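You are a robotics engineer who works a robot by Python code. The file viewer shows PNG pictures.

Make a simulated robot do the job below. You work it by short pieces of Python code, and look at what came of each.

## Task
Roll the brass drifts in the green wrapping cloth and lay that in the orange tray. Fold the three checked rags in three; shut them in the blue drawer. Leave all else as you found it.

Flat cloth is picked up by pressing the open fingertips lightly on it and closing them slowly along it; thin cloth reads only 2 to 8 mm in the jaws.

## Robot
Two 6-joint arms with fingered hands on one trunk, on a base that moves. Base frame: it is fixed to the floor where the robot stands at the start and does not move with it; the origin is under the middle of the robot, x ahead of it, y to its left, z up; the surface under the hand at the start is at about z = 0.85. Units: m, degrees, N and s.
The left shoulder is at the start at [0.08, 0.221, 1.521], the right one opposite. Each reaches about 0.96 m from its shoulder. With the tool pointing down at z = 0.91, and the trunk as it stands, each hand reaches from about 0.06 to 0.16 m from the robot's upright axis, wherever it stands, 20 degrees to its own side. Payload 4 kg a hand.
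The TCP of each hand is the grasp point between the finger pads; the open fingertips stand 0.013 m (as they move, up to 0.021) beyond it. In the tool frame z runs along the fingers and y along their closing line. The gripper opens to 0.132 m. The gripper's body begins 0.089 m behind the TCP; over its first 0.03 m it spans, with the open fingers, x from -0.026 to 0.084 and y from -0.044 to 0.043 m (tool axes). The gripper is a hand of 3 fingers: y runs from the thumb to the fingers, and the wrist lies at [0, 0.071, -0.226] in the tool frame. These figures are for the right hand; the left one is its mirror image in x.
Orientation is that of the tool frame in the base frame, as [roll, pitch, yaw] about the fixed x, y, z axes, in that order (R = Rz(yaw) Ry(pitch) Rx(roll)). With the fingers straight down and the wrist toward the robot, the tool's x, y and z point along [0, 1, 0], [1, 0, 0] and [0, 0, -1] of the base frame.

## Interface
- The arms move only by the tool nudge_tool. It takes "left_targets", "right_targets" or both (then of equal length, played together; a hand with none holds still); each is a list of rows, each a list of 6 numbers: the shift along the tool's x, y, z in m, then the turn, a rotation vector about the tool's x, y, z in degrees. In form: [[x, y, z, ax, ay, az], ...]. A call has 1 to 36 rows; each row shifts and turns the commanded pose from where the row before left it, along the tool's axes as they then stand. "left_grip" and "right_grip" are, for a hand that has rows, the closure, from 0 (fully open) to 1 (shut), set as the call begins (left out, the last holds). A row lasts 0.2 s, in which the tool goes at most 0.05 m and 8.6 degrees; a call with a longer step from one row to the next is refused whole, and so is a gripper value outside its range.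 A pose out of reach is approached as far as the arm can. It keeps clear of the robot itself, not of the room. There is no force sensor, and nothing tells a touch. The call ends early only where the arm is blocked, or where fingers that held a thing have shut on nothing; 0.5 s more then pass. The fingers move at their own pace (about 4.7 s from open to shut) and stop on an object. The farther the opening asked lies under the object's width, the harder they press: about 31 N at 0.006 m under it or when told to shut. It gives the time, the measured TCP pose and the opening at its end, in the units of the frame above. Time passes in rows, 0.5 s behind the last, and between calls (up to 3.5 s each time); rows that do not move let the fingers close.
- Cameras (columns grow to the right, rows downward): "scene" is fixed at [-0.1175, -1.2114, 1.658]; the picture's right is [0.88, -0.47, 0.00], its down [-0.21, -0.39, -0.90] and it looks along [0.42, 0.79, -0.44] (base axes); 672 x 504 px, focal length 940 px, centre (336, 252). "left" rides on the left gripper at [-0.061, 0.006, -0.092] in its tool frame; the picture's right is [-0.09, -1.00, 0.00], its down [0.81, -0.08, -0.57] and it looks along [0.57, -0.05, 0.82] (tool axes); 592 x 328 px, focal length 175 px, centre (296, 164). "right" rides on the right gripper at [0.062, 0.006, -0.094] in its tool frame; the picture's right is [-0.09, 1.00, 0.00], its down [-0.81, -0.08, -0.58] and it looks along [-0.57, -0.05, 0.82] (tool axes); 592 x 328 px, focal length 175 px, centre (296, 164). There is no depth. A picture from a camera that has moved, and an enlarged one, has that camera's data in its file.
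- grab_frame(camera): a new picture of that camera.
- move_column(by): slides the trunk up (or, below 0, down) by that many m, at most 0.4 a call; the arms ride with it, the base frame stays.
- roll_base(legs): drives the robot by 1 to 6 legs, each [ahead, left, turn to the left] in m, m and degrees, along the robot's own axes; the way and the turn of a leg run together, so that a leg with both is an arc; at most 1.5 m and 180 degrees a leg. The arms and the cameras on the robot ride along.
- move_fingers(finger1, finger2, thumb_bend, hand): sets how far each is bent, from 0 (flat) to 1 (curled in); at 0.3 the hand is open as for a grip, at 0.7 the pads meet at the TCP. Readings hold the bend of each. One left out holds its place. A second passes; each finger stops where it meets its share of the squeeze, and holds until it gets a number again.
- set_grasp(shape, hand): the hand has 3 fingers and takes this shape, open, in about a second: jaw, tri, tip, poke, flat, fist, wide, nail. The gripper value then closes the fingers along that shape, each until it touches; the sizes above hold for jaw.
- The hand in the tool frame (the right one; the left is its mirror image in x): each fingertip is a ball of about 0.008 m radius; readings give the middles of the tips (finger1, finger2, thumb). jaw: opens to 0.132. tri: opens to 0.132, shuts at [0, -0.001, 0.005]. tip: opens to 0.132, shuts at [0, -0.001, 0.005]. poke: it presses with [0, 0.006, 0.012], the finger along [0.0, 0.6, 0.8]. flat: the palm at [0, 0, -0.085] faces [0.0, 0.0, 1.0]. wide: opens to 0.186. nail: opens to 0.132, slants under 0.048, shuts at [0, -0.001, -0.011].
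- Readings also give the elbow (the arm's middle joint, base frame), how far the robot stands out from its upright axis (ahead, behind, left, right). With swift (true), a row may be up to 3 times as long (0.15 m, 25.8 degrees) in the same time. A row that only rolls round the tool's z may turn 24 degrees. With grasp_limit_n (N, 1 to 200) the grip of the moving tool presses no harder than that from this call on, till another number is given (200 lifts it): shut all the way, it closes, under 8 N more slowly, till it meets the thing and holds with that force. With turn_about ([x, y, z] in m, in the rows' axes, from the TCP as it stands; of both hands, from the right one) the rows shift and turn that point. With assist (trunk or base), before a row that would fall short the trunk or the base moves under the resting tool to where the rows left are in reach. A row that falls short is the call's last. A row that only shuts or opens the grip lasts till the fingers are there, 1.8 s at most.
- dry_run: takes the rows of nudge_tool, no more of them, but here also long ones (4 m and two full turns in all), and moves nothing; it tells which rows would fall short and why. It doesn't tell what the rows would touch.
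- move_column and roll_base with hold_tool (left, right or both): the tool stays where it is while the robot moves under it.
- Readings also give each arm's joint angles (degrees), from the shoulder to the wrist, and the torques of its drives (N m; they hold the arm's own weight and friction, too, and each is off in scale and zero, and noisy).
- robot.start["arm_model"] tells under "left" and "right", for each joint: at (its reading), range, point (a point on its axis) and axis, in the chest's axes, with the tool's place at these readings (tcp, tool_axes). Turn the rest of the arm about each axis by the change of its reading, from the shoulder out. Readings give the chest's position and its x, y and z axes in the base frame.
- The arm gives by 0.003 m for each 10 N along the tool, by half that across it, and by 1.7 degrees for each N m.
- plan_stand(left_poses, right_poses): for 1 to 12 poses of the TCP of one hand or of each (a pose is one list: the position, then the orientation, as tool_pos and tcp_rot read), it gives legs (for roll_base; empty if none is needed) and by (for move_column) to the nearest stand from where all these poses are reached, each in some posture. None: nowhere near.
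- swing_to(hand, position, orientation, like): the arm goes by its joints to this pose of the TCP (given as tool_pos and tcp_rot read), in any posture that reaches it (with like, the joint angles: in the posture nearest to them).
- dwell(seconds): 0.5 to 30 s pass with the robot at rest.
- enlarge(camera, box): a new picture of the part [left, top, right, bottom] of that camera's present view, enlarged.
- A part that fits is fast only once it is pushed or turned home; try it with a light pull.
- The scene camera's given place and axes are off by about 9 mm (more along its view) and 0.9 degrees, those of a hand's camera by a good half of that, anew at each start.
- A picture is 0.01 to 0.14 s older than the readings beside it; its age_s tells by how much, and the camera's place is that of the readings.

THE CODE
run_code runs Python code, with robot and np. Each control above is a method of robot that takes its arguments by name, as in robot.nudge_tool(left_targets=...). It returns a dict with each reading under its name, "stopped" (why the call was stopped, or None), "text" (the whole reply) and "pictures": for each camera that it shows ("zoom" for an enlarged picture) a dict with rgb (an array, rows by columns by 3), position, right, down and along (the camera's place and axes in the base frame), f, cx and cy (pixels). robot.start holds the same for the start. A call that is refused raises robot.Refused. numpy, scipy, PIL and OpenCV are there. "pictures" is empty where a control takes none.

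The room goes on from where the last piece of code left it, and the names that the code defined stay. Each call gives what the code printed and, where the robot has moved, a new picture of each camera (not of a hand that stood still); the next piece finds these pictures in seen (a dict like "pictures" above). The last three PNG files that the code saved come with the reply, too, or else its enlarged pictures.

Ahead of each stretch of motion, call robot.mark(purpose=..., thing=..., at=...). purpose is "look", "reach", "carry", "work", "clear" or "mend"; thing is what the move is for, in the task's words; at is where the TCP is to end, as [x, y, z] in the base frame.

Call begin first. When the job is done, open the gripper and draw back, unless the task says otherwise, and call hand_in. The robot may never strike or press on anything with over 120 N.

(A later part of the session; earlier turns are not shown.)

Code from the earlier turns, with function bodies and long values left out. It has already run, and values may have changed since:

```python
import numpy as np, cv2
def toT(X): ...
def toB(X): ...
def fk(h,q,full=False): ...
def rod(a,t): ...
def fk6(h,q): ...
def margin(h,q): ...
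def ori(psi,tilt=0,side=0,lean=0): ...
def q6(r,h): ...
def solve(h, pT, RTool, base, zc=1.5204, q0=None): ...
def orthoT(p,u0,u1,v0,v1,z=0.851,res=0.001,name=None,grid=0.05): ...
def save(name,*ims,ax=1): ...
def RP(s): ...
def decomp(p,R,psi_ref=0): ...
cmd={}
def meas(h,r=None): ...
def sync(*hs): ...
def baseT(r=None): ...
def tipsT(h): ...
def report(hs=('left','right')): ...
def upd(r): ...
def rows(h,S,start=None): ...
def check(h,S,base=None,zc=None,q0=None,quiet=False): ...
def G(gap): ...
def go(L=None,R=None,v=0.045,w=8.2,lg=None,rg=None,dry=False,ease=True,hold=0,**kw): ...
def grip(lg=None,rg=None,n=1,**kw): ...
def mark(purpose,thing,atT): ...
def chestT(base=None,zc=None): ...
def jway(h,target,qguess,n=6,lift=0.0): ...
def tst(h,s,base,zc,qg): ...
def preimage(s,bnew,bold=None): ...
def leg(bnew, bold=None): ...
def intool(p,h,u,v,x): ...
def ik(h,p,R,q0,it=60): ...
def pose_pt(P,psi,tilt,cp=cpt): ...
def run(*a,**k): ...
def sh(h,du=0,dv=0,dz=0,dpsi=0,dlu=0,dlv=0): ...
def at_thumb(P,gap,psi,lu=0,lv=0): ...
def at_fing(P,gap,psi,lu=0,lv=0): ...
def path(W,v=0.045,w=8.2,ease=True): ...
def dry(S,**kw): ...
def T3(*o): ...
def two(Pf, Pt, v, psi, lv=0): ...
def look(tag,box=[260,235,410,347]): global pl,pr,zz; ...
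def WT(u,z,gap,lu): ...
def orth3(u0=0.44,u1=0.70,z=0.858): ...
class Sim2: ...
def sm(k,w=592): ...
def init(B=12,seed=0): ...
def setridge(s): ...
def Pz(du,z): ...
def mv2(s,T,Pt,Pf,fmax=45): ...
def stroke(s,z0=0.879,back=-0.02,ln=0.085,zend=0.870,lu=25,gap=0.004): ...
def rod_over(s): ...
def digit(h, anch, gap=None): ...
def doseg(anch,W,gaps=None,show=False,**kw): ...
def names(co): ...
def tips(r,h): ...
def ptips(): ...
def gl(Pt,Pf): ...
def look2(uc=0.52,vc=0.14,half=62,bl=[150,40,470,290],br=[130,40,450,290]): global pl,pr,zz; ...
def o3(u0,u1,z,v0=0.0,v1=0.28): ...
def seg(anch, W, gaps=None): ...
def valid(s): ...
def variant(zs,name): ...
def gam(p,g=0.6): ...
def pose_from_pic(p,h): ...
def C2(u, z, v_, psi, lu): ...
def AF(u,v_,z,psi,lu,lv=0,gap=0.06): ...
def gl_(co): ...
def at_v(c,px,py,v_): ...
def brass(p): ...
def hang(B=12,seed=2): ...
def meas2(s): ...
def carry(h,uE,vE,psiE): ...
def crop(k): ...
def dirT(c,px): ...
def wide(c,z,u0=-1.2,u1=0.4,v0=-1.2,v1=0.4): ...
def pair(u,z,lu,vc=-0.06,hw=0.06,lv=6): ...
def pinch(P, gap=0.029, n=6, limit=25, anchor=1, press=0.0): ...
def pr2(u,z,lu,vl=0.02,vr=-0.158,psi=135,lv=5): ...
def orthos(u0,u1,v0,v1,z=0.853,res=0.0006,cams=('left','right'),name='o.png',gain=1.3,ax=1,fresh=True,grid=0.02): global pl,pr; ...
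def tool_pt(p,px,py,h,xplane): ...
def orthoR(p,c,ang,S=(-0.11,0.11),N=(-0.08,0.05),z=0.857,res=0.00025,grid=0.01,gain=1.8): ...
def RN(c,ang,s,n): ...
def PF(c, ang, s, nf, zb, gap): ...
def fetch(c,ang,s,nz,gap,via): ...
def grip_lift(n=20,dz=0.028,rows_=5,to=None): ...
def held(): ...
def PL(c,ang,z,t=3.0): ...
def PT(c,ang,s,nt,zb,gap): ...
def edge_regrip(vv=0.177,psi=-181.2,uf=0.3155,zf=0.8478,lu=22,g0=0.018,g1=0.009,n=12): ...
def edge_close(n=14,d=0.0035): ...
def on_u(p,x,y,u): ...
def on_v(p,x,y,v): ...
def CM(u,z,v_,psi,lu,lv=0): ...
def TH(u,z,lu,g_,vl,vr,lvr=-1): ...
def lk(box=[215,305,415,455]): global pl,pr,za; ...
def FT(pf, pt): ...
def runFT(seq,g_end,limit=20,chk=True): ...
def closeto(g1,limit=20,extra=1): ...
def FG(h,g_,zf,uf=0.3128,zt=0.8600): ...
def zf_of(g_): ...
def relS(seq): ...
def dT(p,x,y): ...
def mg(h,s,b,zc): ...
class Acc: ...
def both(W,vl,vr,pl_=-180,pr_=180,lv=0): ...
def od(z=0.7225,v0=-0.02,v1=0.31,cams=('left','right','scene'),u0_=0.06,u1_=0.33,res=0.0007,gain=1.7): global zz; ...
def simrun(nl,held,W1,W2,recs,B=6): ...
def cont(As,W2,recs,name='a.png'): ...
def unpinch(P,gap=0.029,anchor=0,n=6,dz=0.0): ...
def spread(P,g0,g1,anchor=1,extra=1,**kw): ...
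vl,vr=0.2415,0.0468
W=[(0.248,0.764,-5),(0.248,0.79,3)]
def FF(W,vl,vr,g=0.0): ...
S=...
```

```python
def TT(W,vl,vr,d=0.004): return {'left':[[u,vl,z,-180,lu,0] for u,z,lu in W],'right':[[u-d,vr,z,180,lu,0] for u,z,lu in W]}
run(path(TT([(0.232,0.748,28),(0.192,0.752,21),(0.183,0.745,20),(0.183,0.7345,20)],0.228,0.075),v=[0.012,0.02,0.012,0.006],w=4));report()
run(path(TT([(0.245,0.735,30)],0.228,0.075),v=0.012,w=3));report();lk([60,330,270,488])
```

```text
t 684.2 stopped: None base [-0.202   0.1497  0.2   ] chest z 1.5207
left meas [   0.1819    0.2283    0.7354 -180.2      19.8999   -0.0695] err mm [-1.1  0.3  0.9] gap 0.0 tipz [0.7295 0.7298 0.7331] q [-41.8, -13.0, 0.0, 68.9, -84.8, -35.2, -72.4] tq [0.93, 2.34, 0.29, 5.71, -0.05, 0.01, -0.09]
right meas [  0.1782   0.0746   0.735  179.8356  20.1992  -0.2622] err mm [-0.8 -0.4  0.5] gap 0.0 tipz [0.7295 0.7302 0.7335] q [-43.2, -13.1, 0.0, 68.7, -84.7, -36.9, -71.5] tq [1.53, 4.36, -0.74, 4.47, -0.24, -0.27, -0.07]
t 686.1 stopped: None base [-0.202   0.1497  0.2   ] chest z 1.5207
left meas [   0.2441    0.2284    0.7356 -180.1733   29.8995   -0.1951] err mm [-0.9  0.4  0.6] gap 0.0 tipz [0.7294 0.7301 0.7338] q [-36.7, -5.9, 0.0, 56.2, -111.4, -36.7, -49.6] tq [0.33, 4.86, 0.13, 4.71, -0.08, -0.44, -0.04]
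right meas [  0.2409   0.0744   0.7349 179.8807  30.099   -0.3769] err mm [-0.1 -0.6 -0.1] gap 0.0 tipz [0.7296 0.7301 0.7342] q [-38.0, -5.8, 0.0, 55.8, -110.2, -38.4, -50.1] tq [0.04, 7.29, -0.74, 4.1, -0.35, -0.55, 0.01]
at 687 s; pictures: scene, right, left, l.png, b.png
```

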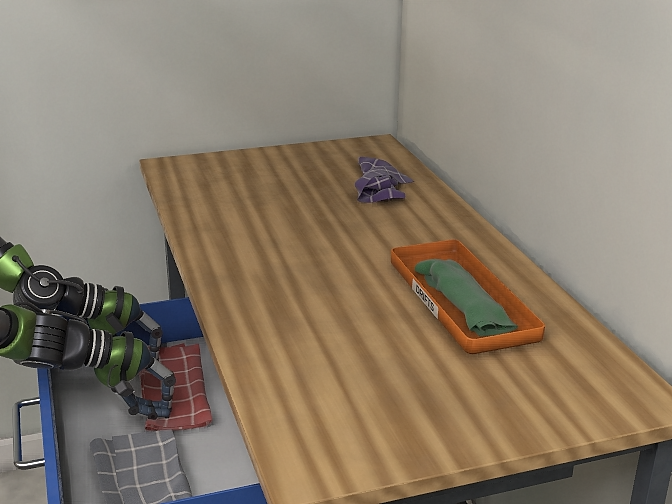

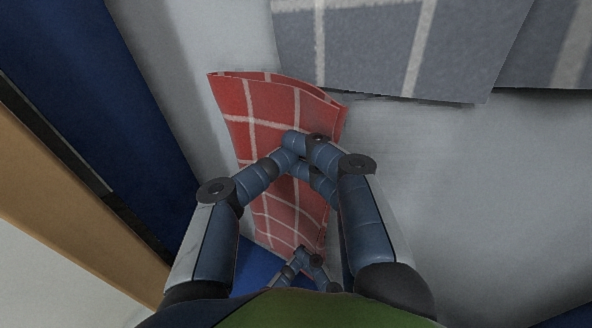

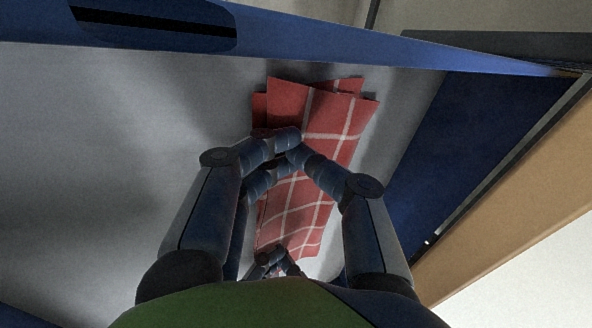

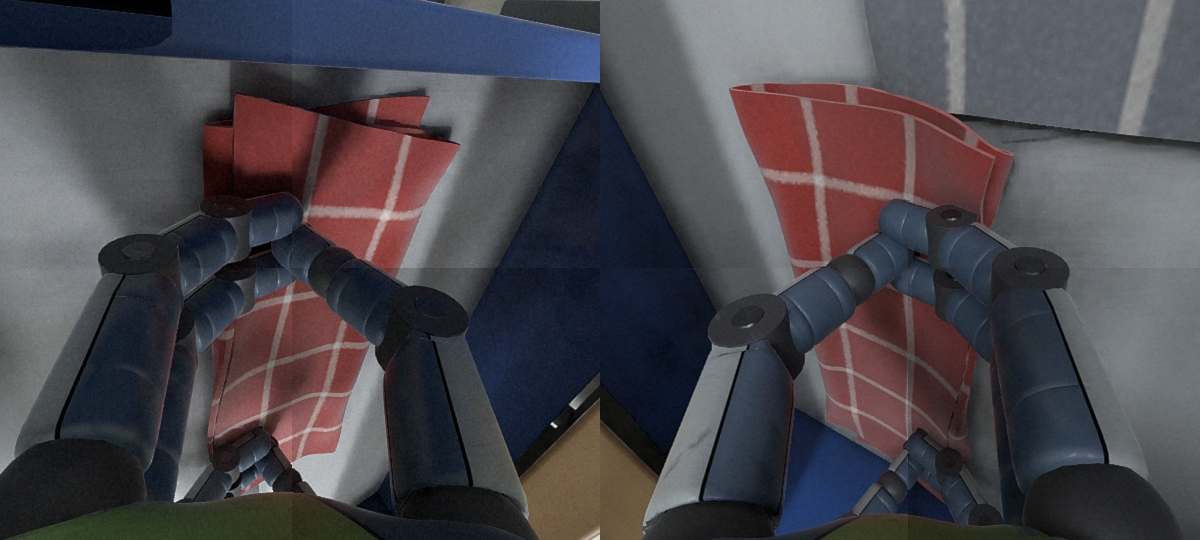

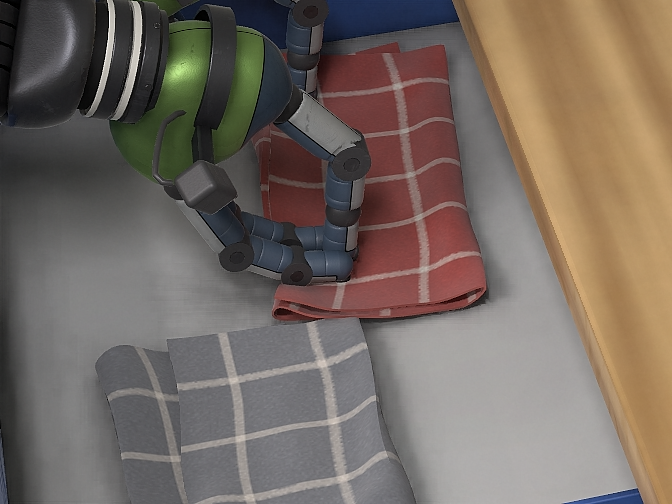

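```python
go(L=[[0.265,0.228,0.7355,-180,30,5],[0.298,0.228,0.7355,-180,31,5]],R=[[0.261,0.075,0.7346,180,30,0],[0.296,0.075,0.7346,180,31,0]],v=0.012,w=3);report()
mark('clear','red checked rag',[0.24,0.14,0.80])
go(L=[[0.294,0.228,0.745,-180,31,5],[0.262,0.215,0.775,-180,24,3],[0.24,0.20,0.80,-180,15,0]],R=[[0.292,0.075,0.745,180,31,0],[0.26,0.055,0.775,176,24,0],[0.24,0.0,0.80,170,15,0]],v=[0.008,0.02,0.025],lg=G(0.022),rg=G(0.022));report()
lk([50,325,290,504]);od(z=0.724,res=0.0008,u0_=0.08,u1_=0.42,v0=-0.25,v1=0.30,cams=('left','right'),gain=1.6)
```

```text
t 690.3 stopped: None base [-0.202   0.1497  0.2   ] chest z 1.5206
left meas [   0.2973    0.2285    0.7357 -180.0319   30.9273    5.0248] err mm [-0.7  0.5  0.2] gap 0.0 tipz [0.7305 0.7297 0.734 ] q [-33.6, 3.4, 0.0, 44.8, -115.4, -38.5, -50.5] tq [1.45, 8.21, 0.11, 4.68, -0.24, -0.37, -0.04]
right meas [  0.2952   0.0747   0.7345 179.9     31.      -0.0541] err mm [-0.8 -0.3 -0.1] gap 0.0 tipz [0.7291 0.7298 0.7339] q [-31.3, 1.6, 0.0, 46.9, -120.6, -35.0, -42.9] tq [0.6, 11.22, -0.15, 3.18, -0.38, -0.4, 0.09]
t 692.5 stopped: None base [-0.202   0.1497  0.2   ] chest z 1.5206
left meas [   0.2395    0.2001    0.7998 -180.2869   14.8993   -0.1758] err mm [-0.5  0.1 -0.2] gap 0.0226 tipz [0.7895 0.7903 0.802 ] q [-36.1, -9.3, 0.0, 80.8, -55.0, -35.6, -108.3] tq [1.21, 6.22, 0.16, 7.73, -0.27, 0.29, -0.05]
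right meas [  0.2396  -0.0002   0.7999 169.9469  15.1369   0.0897] err mm [-0.4 -0.2 -0.1] gap 0.022 tipz [0.7898 0.7904 0.8013] q [-19.4, -15.4, 0.0, 86.0, -51.4, -28.6, -112.6] tq [1.11, 6.07, -0.91, 6.36, -0.16, 0.37, -0.02]
at 692 s; pictures: scene, right, left, l.png, b.png, o.png
```

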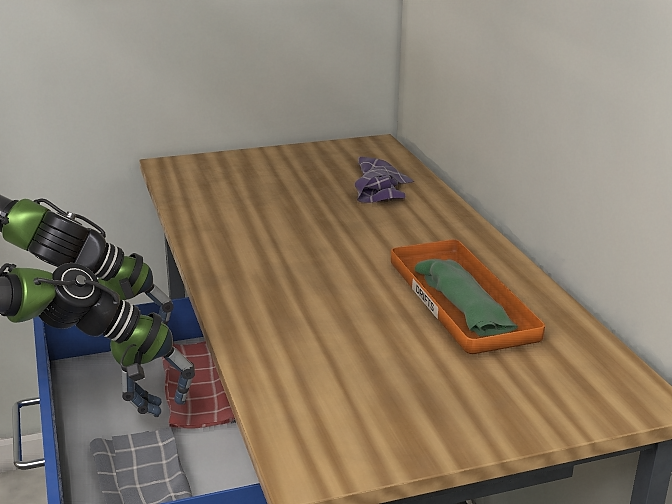

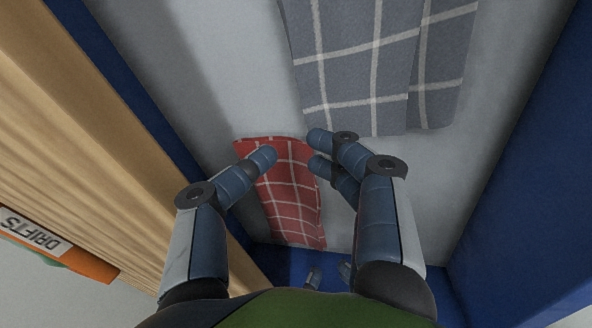

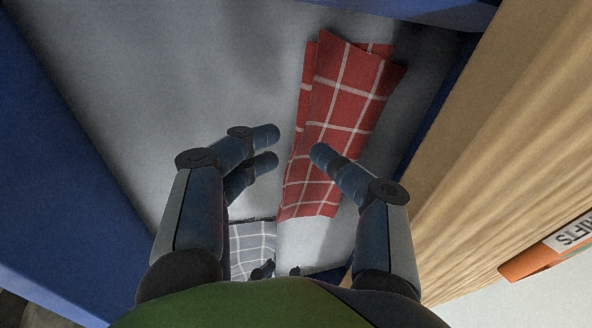

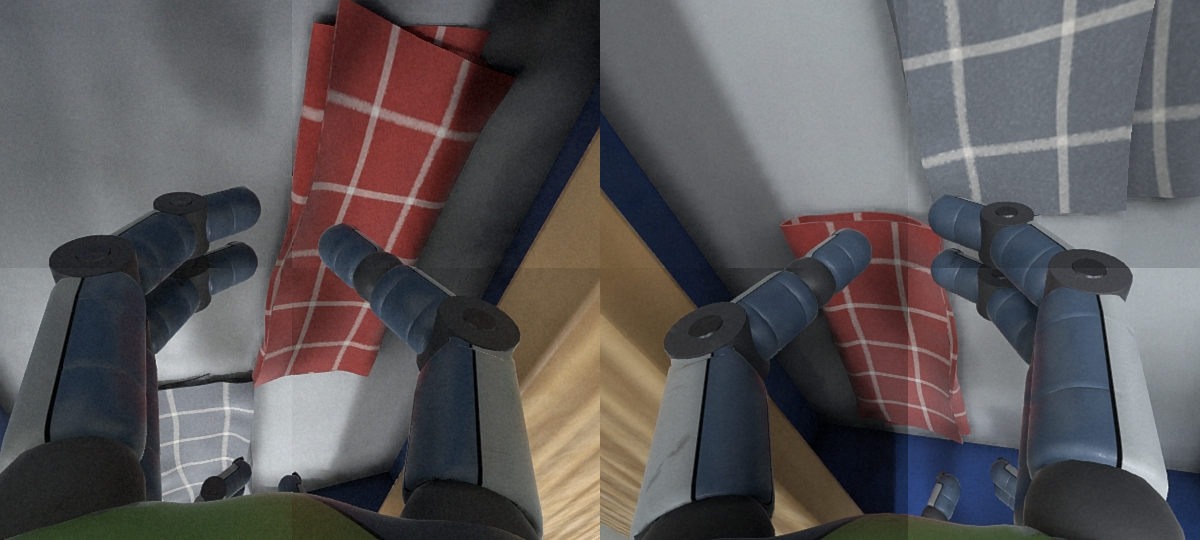

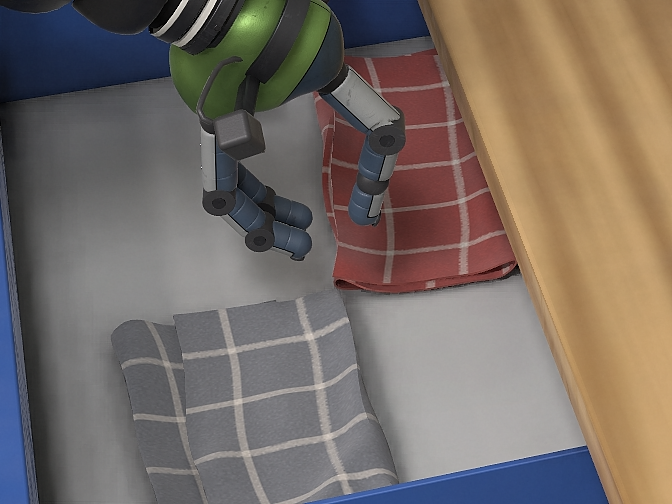

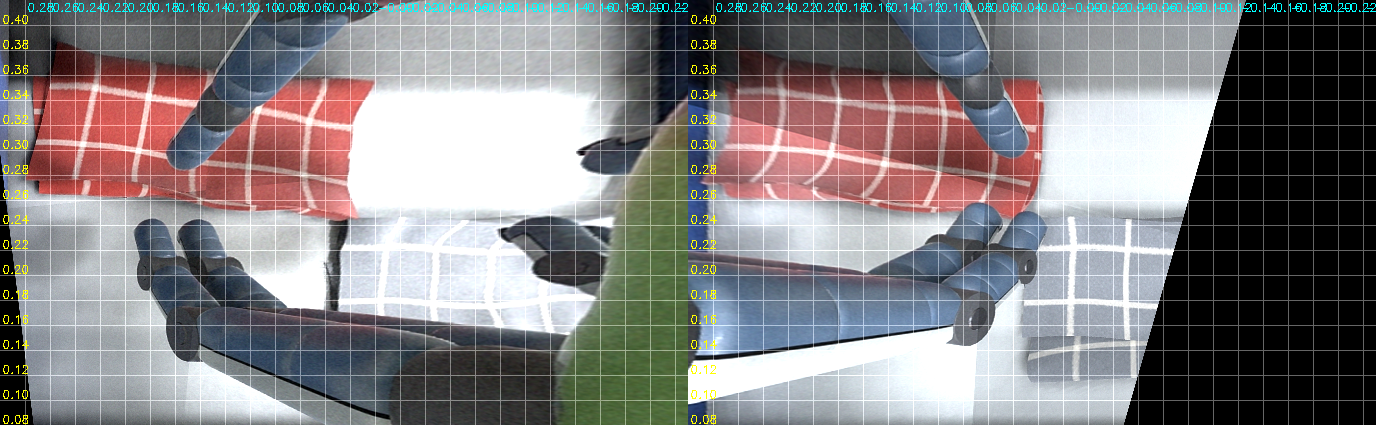

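```python
mark('mend','grey checked rag (uneven thirds, fold it again)',[0.224,-0.09,0.735])
L=[[0.228,0.07,0.79,-180,5,0],[0.2225,-0.003,0.765,-180,0,0]]
R=[[0.232,-0.13,0.79,158,5,0],[0.228,-0.184,0.765,153,0,0]]
S=path({'left':L,'right':R},v=[0.035,0.025])
if dry(S):
    run(S,lg=G(0.025),rg=G(0.027));report();lk([50,325,290,504]);od(z=0.725,res=0.0006,u0_=0.10,u1_=0.30,v0=-0.25,v1=0.06,cams=('left','right'),gain=1.6)
```

```text
left n 8 margins [58, 62, 61, 58, 56, 53, 43, 37] qend [-54.  23.  39. -46. -46. -97.] max dq [4. 5. 9. 3. 4. 4.] elbow/wrist max u,v [-0.01  0.38  0.15  0.18]
right n 8 margins [50, 41, 30, 22, 17, 14, 12, 12] qend [  16.   -7.   78.  -13.  -31. -160.] max dq [ 7.  2.  3. 10.  1. 11.] elbow/wrist max u,v [-0.13 -0.06  0.17 -0.  ]
every row is in reach
t 695.1 stopped: None base [-0.202   0.1497  0.2   ] chest z 1.5206
left meas [   0.2218   -0.0035    0.7651 -180.1999    0.0997   -0.1003] err mm [-0.7 -0.5  0.1] gap 0.0245 tipz [0.7593 0.7601 0.7615] q [-54.1, 22.6, 0.0, 38.7, -46.9, -45.3, -96.7] tq [1.17, 15.3, -0.06, 6.67, -0.18, 0.08, -0.07]
right meas [  0.2275  -0.1855   0.7652 153.1003   0.3115  -0.2702] err mm [-0.5 -1.5  0.2] gap 0.0274 tipz [0.7601 0.7597 0.7615] q [16.1, -8.0, 0.0, 78.0, -14.0, -30.8, -159.7] tq [0.95, 7.33, -0.86, 6.47, -0.2, 0.34, 0.05]
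at 695 s; pictures: scene, right, left, l.png, b.png, o.png
```

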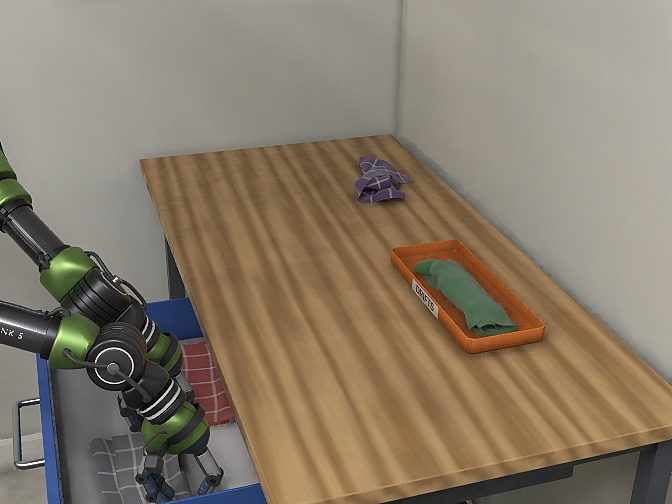

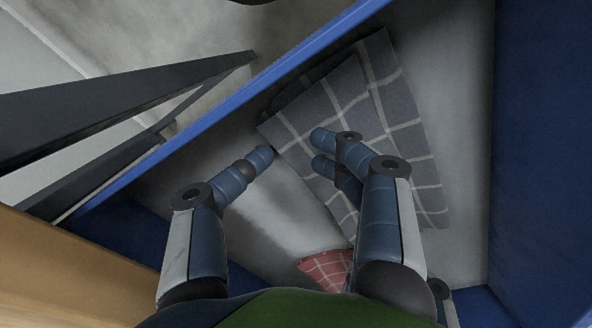

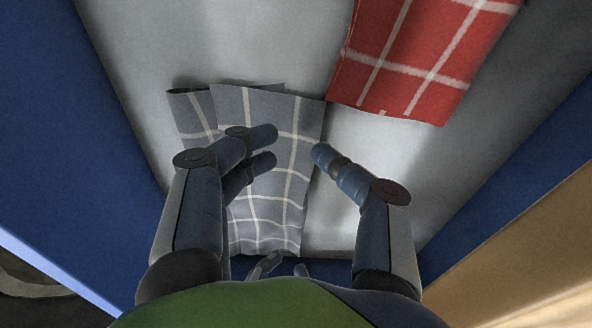

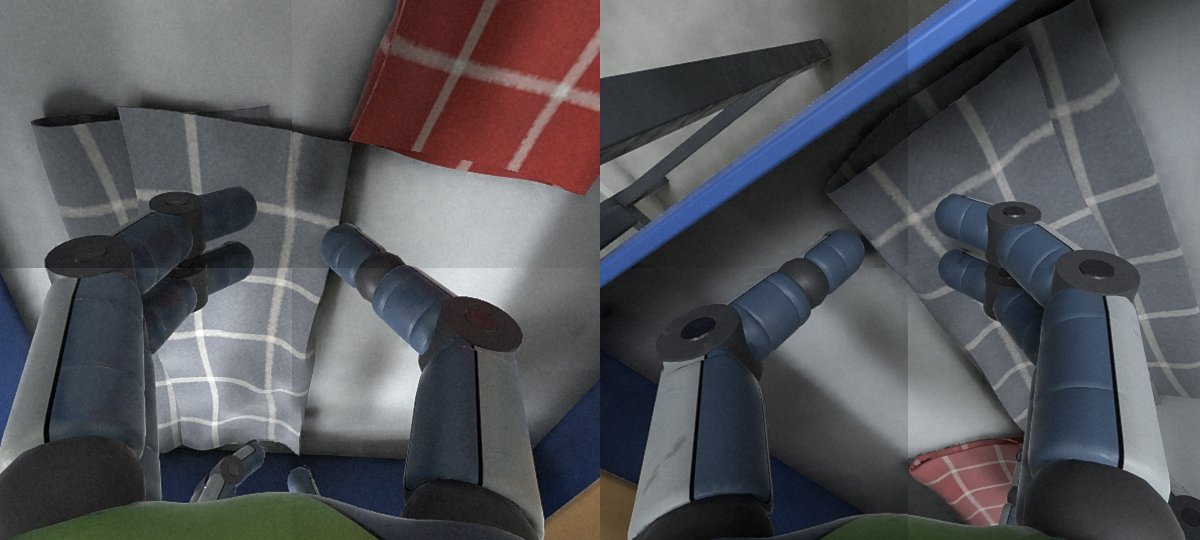

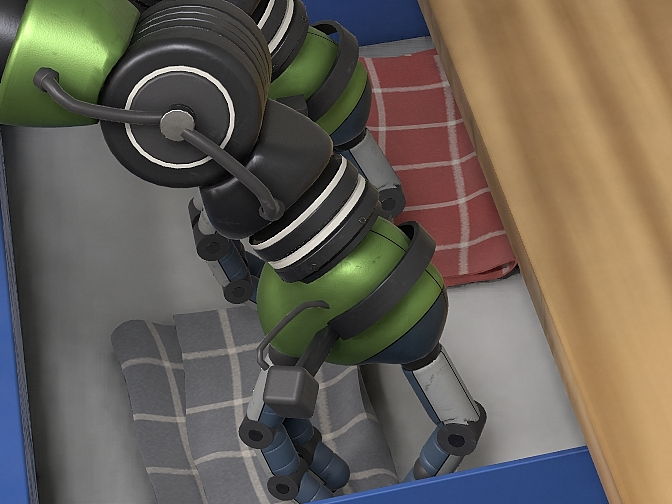

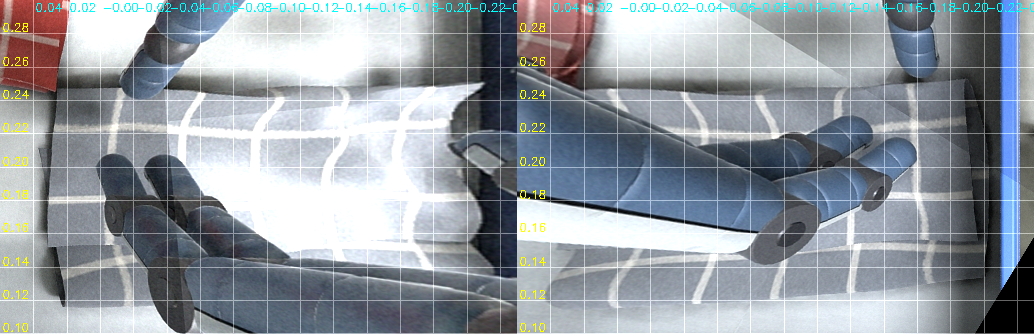

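```python
go(L=[[0.2235,0.001,0.745,-180,0,0],[0.2235,0.001,0.7328,-180,0,0]],R=[[0.2285,-0.183,0.745,153,0,0],[0.2285,-0.183,0.7328,153,0,0]],v=[0.013,0.007]);report()
pinch(['left','right'],gap=0.026,n=7,anchor=1);ptips()
go(L=[sh('left',dz=0.01,dv=-0.001),sh('left',dz=0.075,du=-0.02,dv=0.002)],R=[sh('right',dz=0.01),sh('right',dz=0.075,du=-0.02,dv=0.004)],v=[0.006,0.018]);report()
lk([50,325,290,504])
```

```text
left n 5 margins [34, 28, 21, 10, -99] qend [-54.  33.  14. -60. -36. -80.] max dq [ 0.  5. 11.  7.  3.  8.] elbow/wrist max u,v [0.02 0.22 0.15 0.  ]
right n 5 margins [12, 14, 14, 15, 15] qend [  16.   -5.   69.  -17.  -26. -157.] max dq [0. 1. 3. 1. 2. 1.] elbow/wrist max u,v [-0.11 -0.07  0.17 -0.15]
Traceback (most recent call last):
  File "code325", line 1, in <module>
    go(L=[[0.2235,0.001,0.745,-180,0,0],[0.2235,0.001,0.7328,-180,0,0]],R=[[0.2285,-0.183,0.745,153,0,0],[0.2285,-0.183,0.7328,153,0,0]],v=[0.013,0.007]);report()
    ~~^^^^^^^^^^^^^^^^^^^^^^^^^^^^^^^^^^^^^^^^^^^^^^^^^^^^^^^^^^^^^^^^^^^^^^^^^^^^^^^^^^^^^^^^^^^^^^^^^^^^^^^^^^^^^^^^^^^^^^^^^^^^^^^^^^^^^^^^^^^^^^^^^^^
  File "code12", line 90, in go
    raise RuntimeError('path out of reach by my model')
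RuntimeError: path out of reach by my model
at 695 s; pictures: none, as the robot has not moved
```

```python
r=upd(robot.move_column(by=-0.022));print(r['stopped']);sync();report()
go(L=[[0.2235,0.000,0.7328,-180,0,0]],R=[[0.2285,-0.184,0.7328,153,0,0]],v=0.006);report()
pinch(['left','right'],gap=0.026,n=7,anchor=1);ptips()
go(L=[sh('left',dz=0.01,dv=-0.001),sh('left',dz=0.075,du=-0.02,dv=0.002)],R=[sh('right',dz=0.01),sh('right',dz=0.075,du=-0.02,dv=0.003)],v=[0.006,0.018]);report()
lk([50,325,290,504])
```

```text
None
t 695.9 stopped: None base [-0.202   0.1497  0.2   ] chest z 1.4985
left meas [   0.2232   -0.0034    0.7435 -180.1999    0.0997   -0.1003] err mm [0. 0. 0.] gap 0.0245 tipz [0.7377 0.7385 0.7399] q [-54.0, 22.6, 0.0, 38.8, -46.9, -45.3, -96.9] tq [0.13, 15.19, 0.33, 6.66, -0.21, 0.09, -0.04]
right meas [  0.2275  -0.1852   0.7436 153.1003   0.3115  -0.2702] err mm [0. 0. 0.] gap 0.0274 tipz [0.7385 0.7381 0.7399] q [16.1, -8.0, 0.0, 78.1, -14.0, -30.9, -159.7] tq [1.15, 7.74, -0.87, 6.56, -0.02, 0.39, 0.01]
t 697.1 stopped: None base [-0.2021  0.1497  0.2   ] chest z 1.4992
left meas [   0.223    -0.0009    0.736  -179.7      -0.5      -0.0026] err mm [-0.5 -0.9  3.2] gap 0.0252 tipz [0.7305 0.7312 0.7322] q [-53.5, 24.8, 0.0, 33.4, -48.3, -43.3, -94.3] tq [1.83, 12.3, 0.23, 4.0, -0.16, -0.12, -0.13]
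right meas [  0.2282  -0.1838   0.736  152.5998  -0.2236   0.0033] err mm [-0.3  0.2  3.2] gap 0.0278 tipz [0.7311 0.7307 0.732 ] q [15.7, -6.7, 0.0, 75.3, -15.3, -30.2, -157.8] tq [-0.04, 6.48, -0.76, 4.85, 0.56, 0.1, 0.21]
left fingers [ 0.2103 -0.0011  0.732 ] thumb [ 0.2197 -0.0006  0.7322]
right fingers [ 0.2143 -0.1751  0.7313] thumb [ 0.2265 -0.181   0.7328]
t 700.9 stopped: None base [-0.202   0.1497  0.2   ] chest z 1.4989
left meas [   0.1914    0.0026    0.808  -179.8      -0.4      -0.0014] err mm [-1.6  0.6  0.2] gap 0.0 tipz [0.8042 0.8041 0.8047] q [-56.7, 11.7, 0.0, 66.9, -38.0, -60.3, -109.2] tq [2.03, 12.78, 0.24, 6.67, -0.45, -0.12, -0.24]
right meas [  0.1989  -0.1756   0.808  152.5998  -0.2236   0.0033] err mm [-0.2  0.6  0.2] gap 0.0 tipz [0.8022 0.8028 0.8048] q [15.8, -15.6, 0.0, 96.2, -11.3, -41.9, -162.6] tq [1.29, 7.32, -0.54, 7.54, -0.72, 0.35, -0.15]
at 701 s; pictures: scene, right, left, l.png, b.png
```

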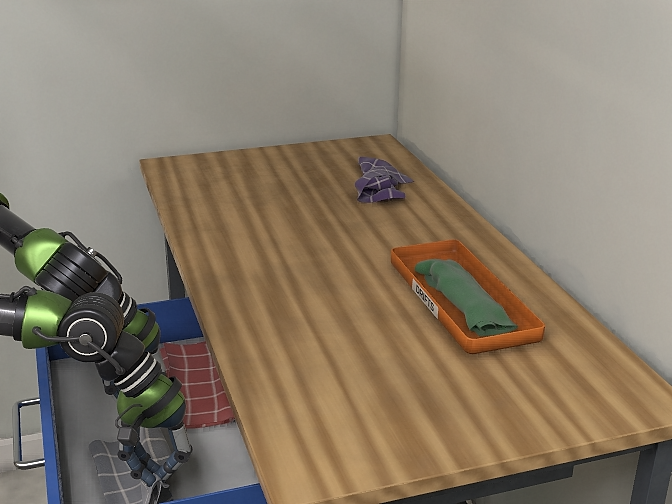

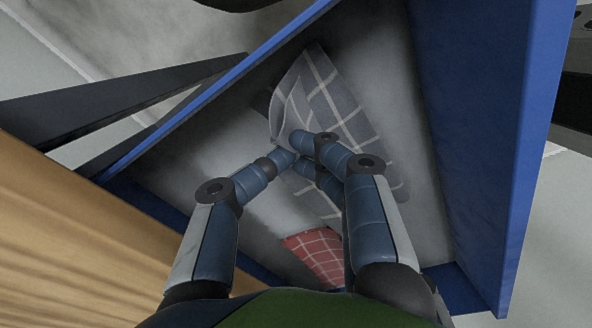

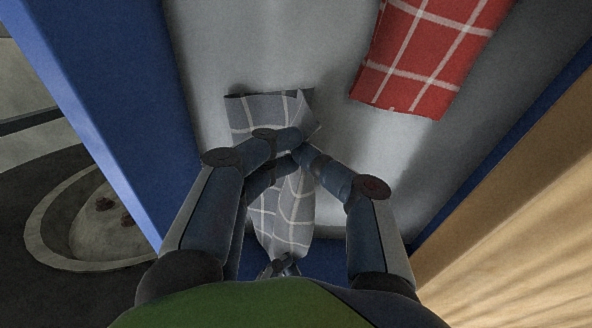

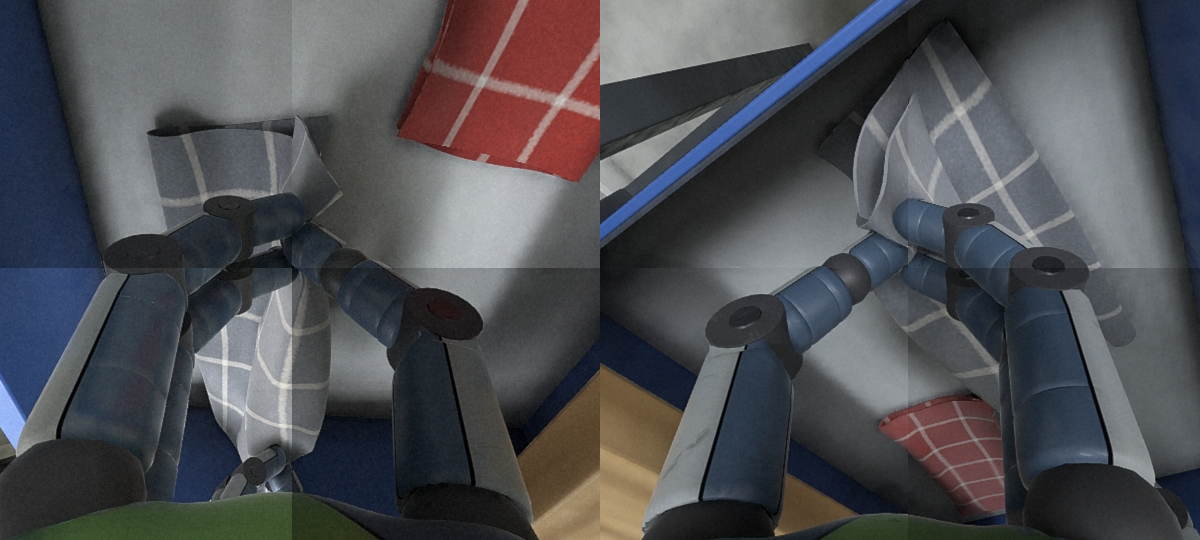

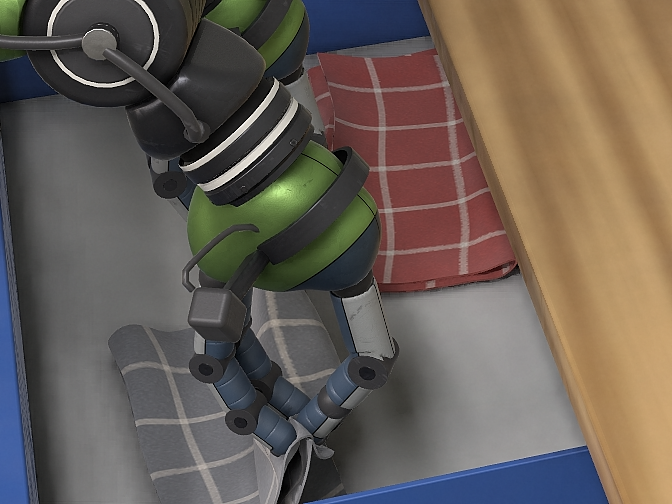

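```python
mark('mend','grey checked rag (spread it on the table again)',[0.295,0.14,1.05])
L=[[0.185,0.04,0.90,-180,4,0],[0.21,0.13,0.99,-180,9,0],[0.26,0.21,1.04,-180,13,0],[0.295,0.229,1.048,-180,15,0]]
R=[[0.19,-0.138,0.90,154,4,0],[0.212,-0.048,0.99,156,9,0],[0.26,0.032,1.04,158,13,0],[0.295,0.051,1.048,158,15,0]]
S=path({'left':L,'right':R},v=[0.025,0.035,0.03,0.015])
if dry(S):
    run(S);report();lk([40,140,360,380])
```

```text
left n 16 margins [50, 49, 47, 44, 42, 41, 39, 34, 29, 26, 24, 22, 21, 19, 17, 17] qend [ -26.   -5.  124.  -23.  -68. -155.] max dq [4. 3. 7. 3. 3. 4.] elbow/wrist max u,v [-0.06  0.38  0.17  0.23]
right n 16 margins [8, 8, 9, 12, 14, 19, 22, 20, 18, 17, 18, 19, 20, 22, 24, 24] qend [ -26.   -4.  123.  -35.  -76. -134.] max dq [6. 3. 5. 3. 4. 5.] elbow/wrist max u,v [-0.11 -0.05  0.18  0.08]
every row is in reach
t 704.7 stopped: None base [-0.202   0.1497  0.2   ] chest z 1.4989
left meas [   0.2948    0.23      1.0479 -180.1      15.       -0.0262] err mm [-0.2  1.  -0.1] gap 0.0 tipz [1.0435 1.0429 1.0464] q [-26.2, -5.7, 0.0, 123.5, -22.9, -67.4, -155.1] tq [1.48, 7.18, 0.08, 7.93, -0.78, 0.71, -0.17]
right meas [  0.2964   0.0516   1.0482 157.7388  14.7431  -0.0351] err mm [1.4 0.6 0.2] gap 0.0 tipz [1.0401 1.0427 1.0466] q [-26.6, -4.1, 0.0, 122.4, -35.4, -76.6, -133.9] tq [2.57, 10.16, -0.42, 8.19, -0.87, 0.28, -0.3]
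at 705 s; pictures: scene, right, left, l.png, b.png
```

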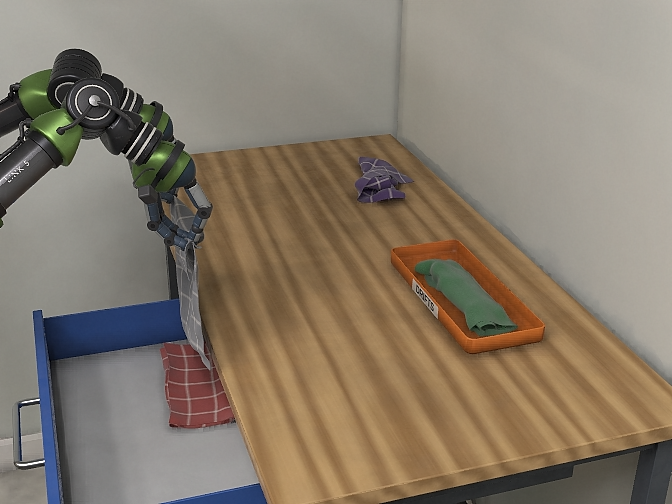

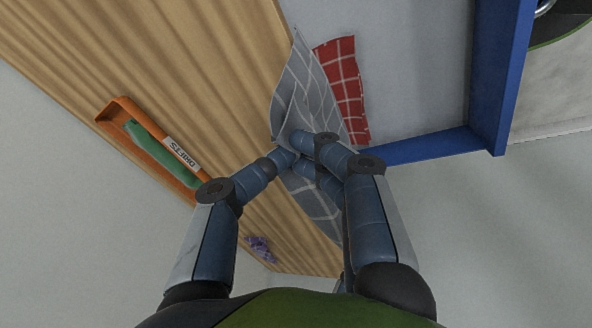

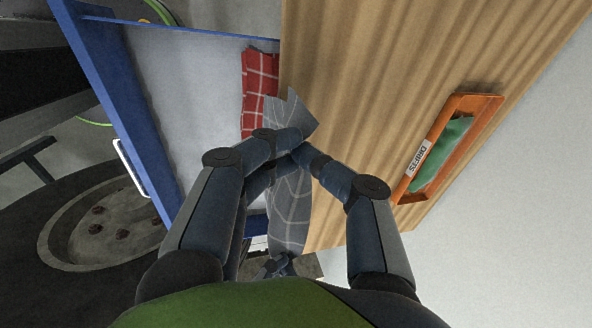

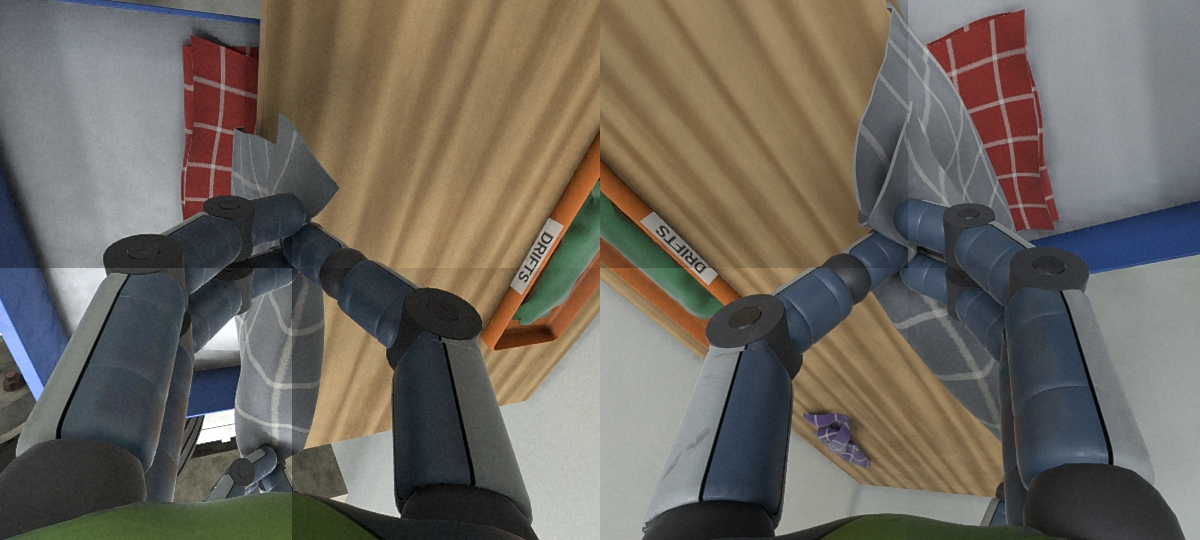

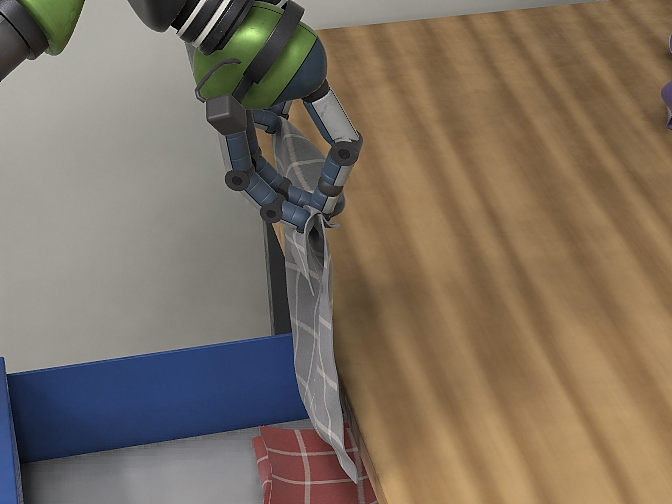

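```python
W=[(0.34,1.05,18),(0.375,1.040,20),(0.418,1.003,23),(0.495,0.926,27),(0.528,0.892,29)]
S=path(both(W,0.229,0.051,pl_=-180,pr_=158),v=[0.016,0.016,0.02,0.022,0.018])
if dry(S):
    run(S);report();lk([170,200,390,365])
```

```text
left n 17 margins [16, 16, 16, 15, 16, 16, 17, 18, 19, 21, 23, 26, 29, 34, 39, 47, 53] qend [ -17.   21.   58.  -56.  -19. -119.] max dq [1. 2. 6. 8. 4. 8.] elbow/wrist max u,v [0.04 0.37 0.36 0.23]
right n 17 margins [25, 27, 29, 31, 34, 37, 41, 43, 46, 48, 51, 54, 59, 63, 64, 58, 54] qend [-17.  22.  56. -66. -32. -93.] max dq [1. 2. 6. 6. 3. 6.] elbow/wrist max u,v [ 0.05 -0.02  0.36  0.08]
every row is in reach
t 710.3 stopped: None base [-0.202   0.1497  0.2   ] chest z 1.4989
left meas [   0.5272    0.23      0.8906 -179.9745   28.6      -0.0916] err mm [-0.8  1.  -1.4] gap 0.0 tipz [0.8859 0.8855 0.8908] q [-16.6, 20.7, 0.0, 57.8, -56.2, -18.5, -119.0] tq [2.63, 16.23, 0.29, 8.56, -0.59, 0.09, -0.25]
right meas [  0.5287   0.0511   0.8904 157.7304  28.6659  -0.1929] err mm [ 0.7  0.1 -1.6] gap 0.0 tipz [0.8806 0.885  0.8904] q [-17.2, 22.2, 0.0, 56.0, -66.6, -32.9, -92.3] tq [2.51, 21.55, -0.85, 6.14, -1.16, -0.24, -0.09]
at 710 s; pictures: scene, right, left, l.png, b.png
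```

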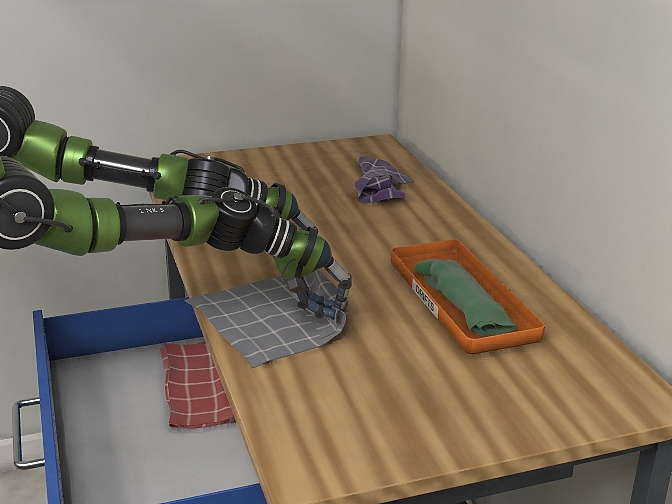

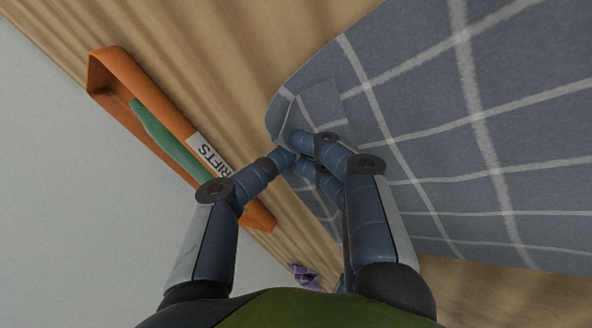

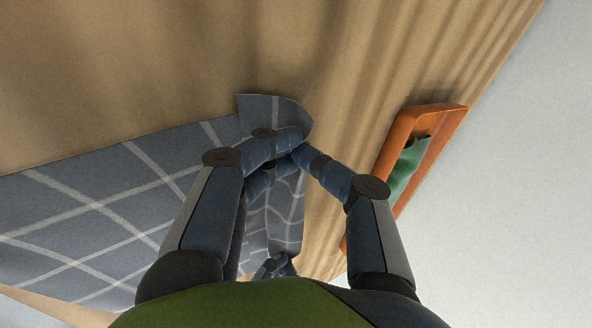

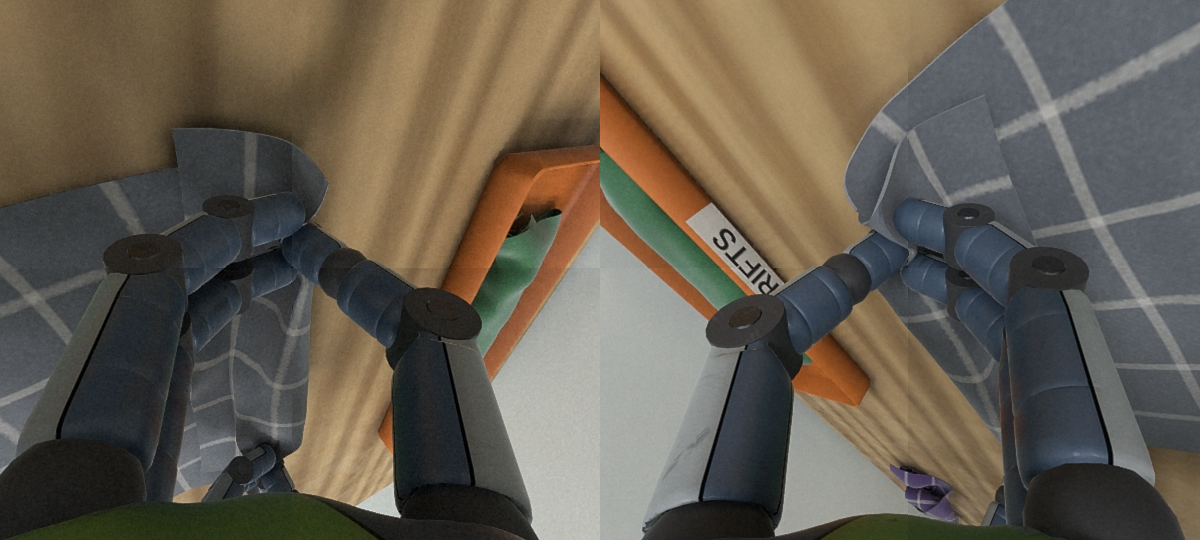

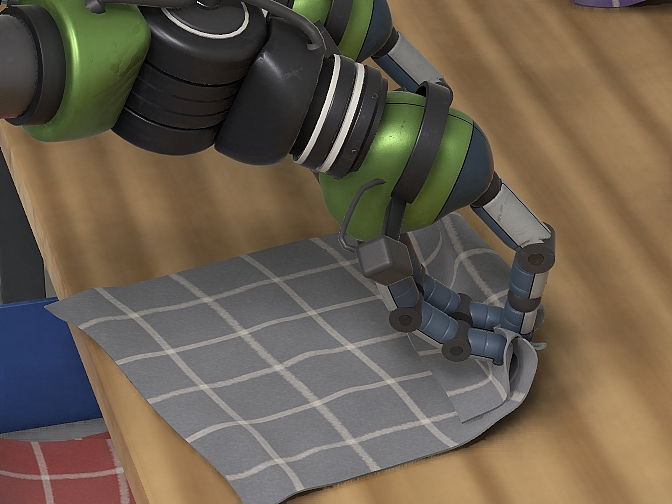

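```python
go(L=[[0.572,0.221,0.887,-183,29,0]],R=[[0.537,0.045,0.888,156,29,0]],v=0.012)
zz=robot.enlarge(camera='scene',box=[170,235,390,400])['pictures']['zoom']
orthos(0.29,0.62,-0.06,0.30,z=0.8525,res=0.0006,grid=0.02,gain=1.3,cams=('scene',),fresh=False)
```

```text
at 712 s; pictures: scene, right, left, o.png
```

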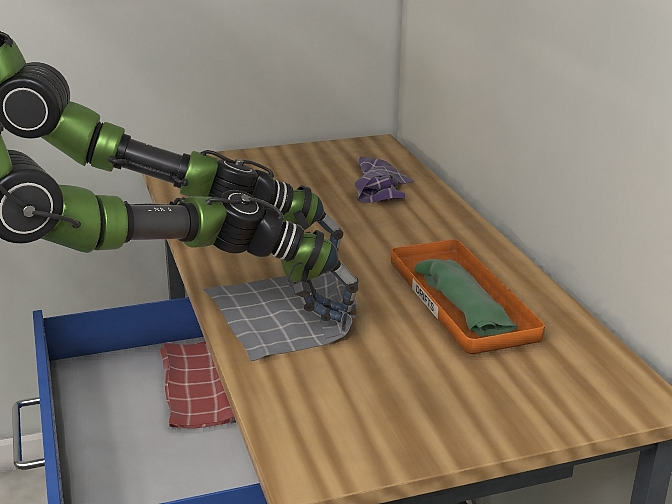

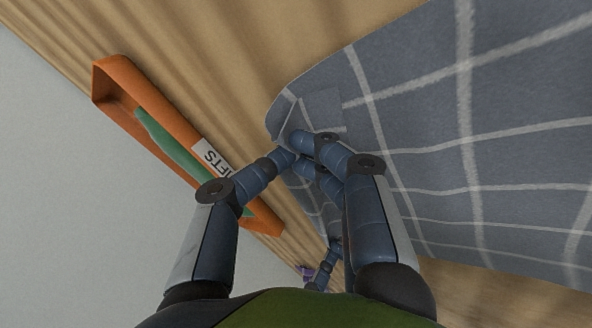

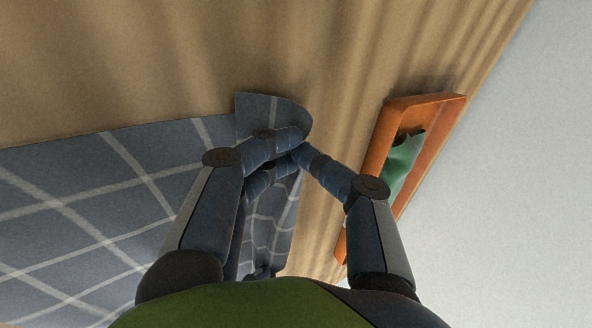

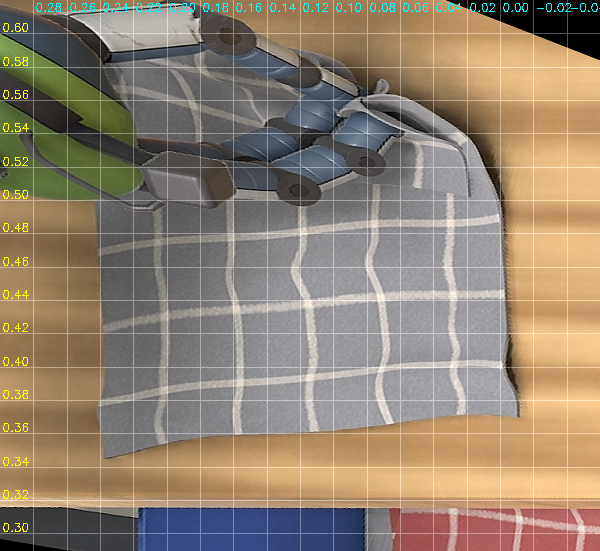

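```python
mark('clear','grey checked rag',[0.55,0.135,0.93])
S={h:np.array([cmd[h]+[0.0025*k,0,0.0015*k,0,0,0] for k in range(1,6)]) for h in ('left','right')}
run(S,lg=G(0.029),rg=G(0.029))
L=[[0.575,0.221,0.925,-182,27,0],[0.51,0.219,0.935,-178,12,0],[0.463,0.217,0.905,-176,0,0]]
R=[[0.548,0.043,0.925,159,27,0],[0.51,0.033,0.935,172,12,0],[0.475,0.023,0.905,180,0,0]]
mark('reach','grey checked rag',[0.47,0.12,0.865])
S=path({'left':L,'right':R},v=[0.02,0.03,0.028])
if dry(S):
    run(S);report()
    orthos(0.32,0.62,-0.03,0.28,z=0.8525,res=0.0005,grid=0.02,gain=1.5)
```

```text
left n 8 margins [38, 44, 30, 24, 21, 19, 19, 19] qend [ -17.   26.   63.  -17.  -52. -153.] max dq [ 0.  2.  8. 19.  9. 19.] elbow/wrist max u,v [0.11 0.32 0.41 0.22]
right n 8 margins [51, 56, 53, 37, 24, 14, 8, 5] qend [ -10.   25.   64.   -8.  -50. -167.] max dq [ 1.  1.  5. 12.  5. 16.] elbow/wrist max u,v [ 0.07 -0.02  0.41  0.07]
every row is in reach
t 716.6 stopped: None base [-0.202   0.1497  0.2   ] chest z 1.4989
left meas [   0.4625    0.2193    0.9042 -175.9      -0.2992   -0.0214] err mm [-0.5  2.3 -0.8] gap 0.0289 tipz [0.8978 0.8994 0.8999] q [-17.1, 25.1, 0.0, 64.0, -16.9, -52.4, -152.9] tq [0.87, 18.27, 0.07, 8.12, -0.09, 0.59, -0.03]
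right meas [  0.4766   0.0224   0.905  179.8     -0.3      0.001 ] err mm [ 1.6 -0.6  0. ] gap 0.0288 tipz [0.9002 0.9001 0.9008] q [-10.0, 24.7, 0.0, 64.7, -8.6, -50.4, -166.6] tq [0.61, 24.03, 0.68, 7.37, -0.02, 0.5, -0.04]
at 717 s; pictures: scene, right, left, o.png
```

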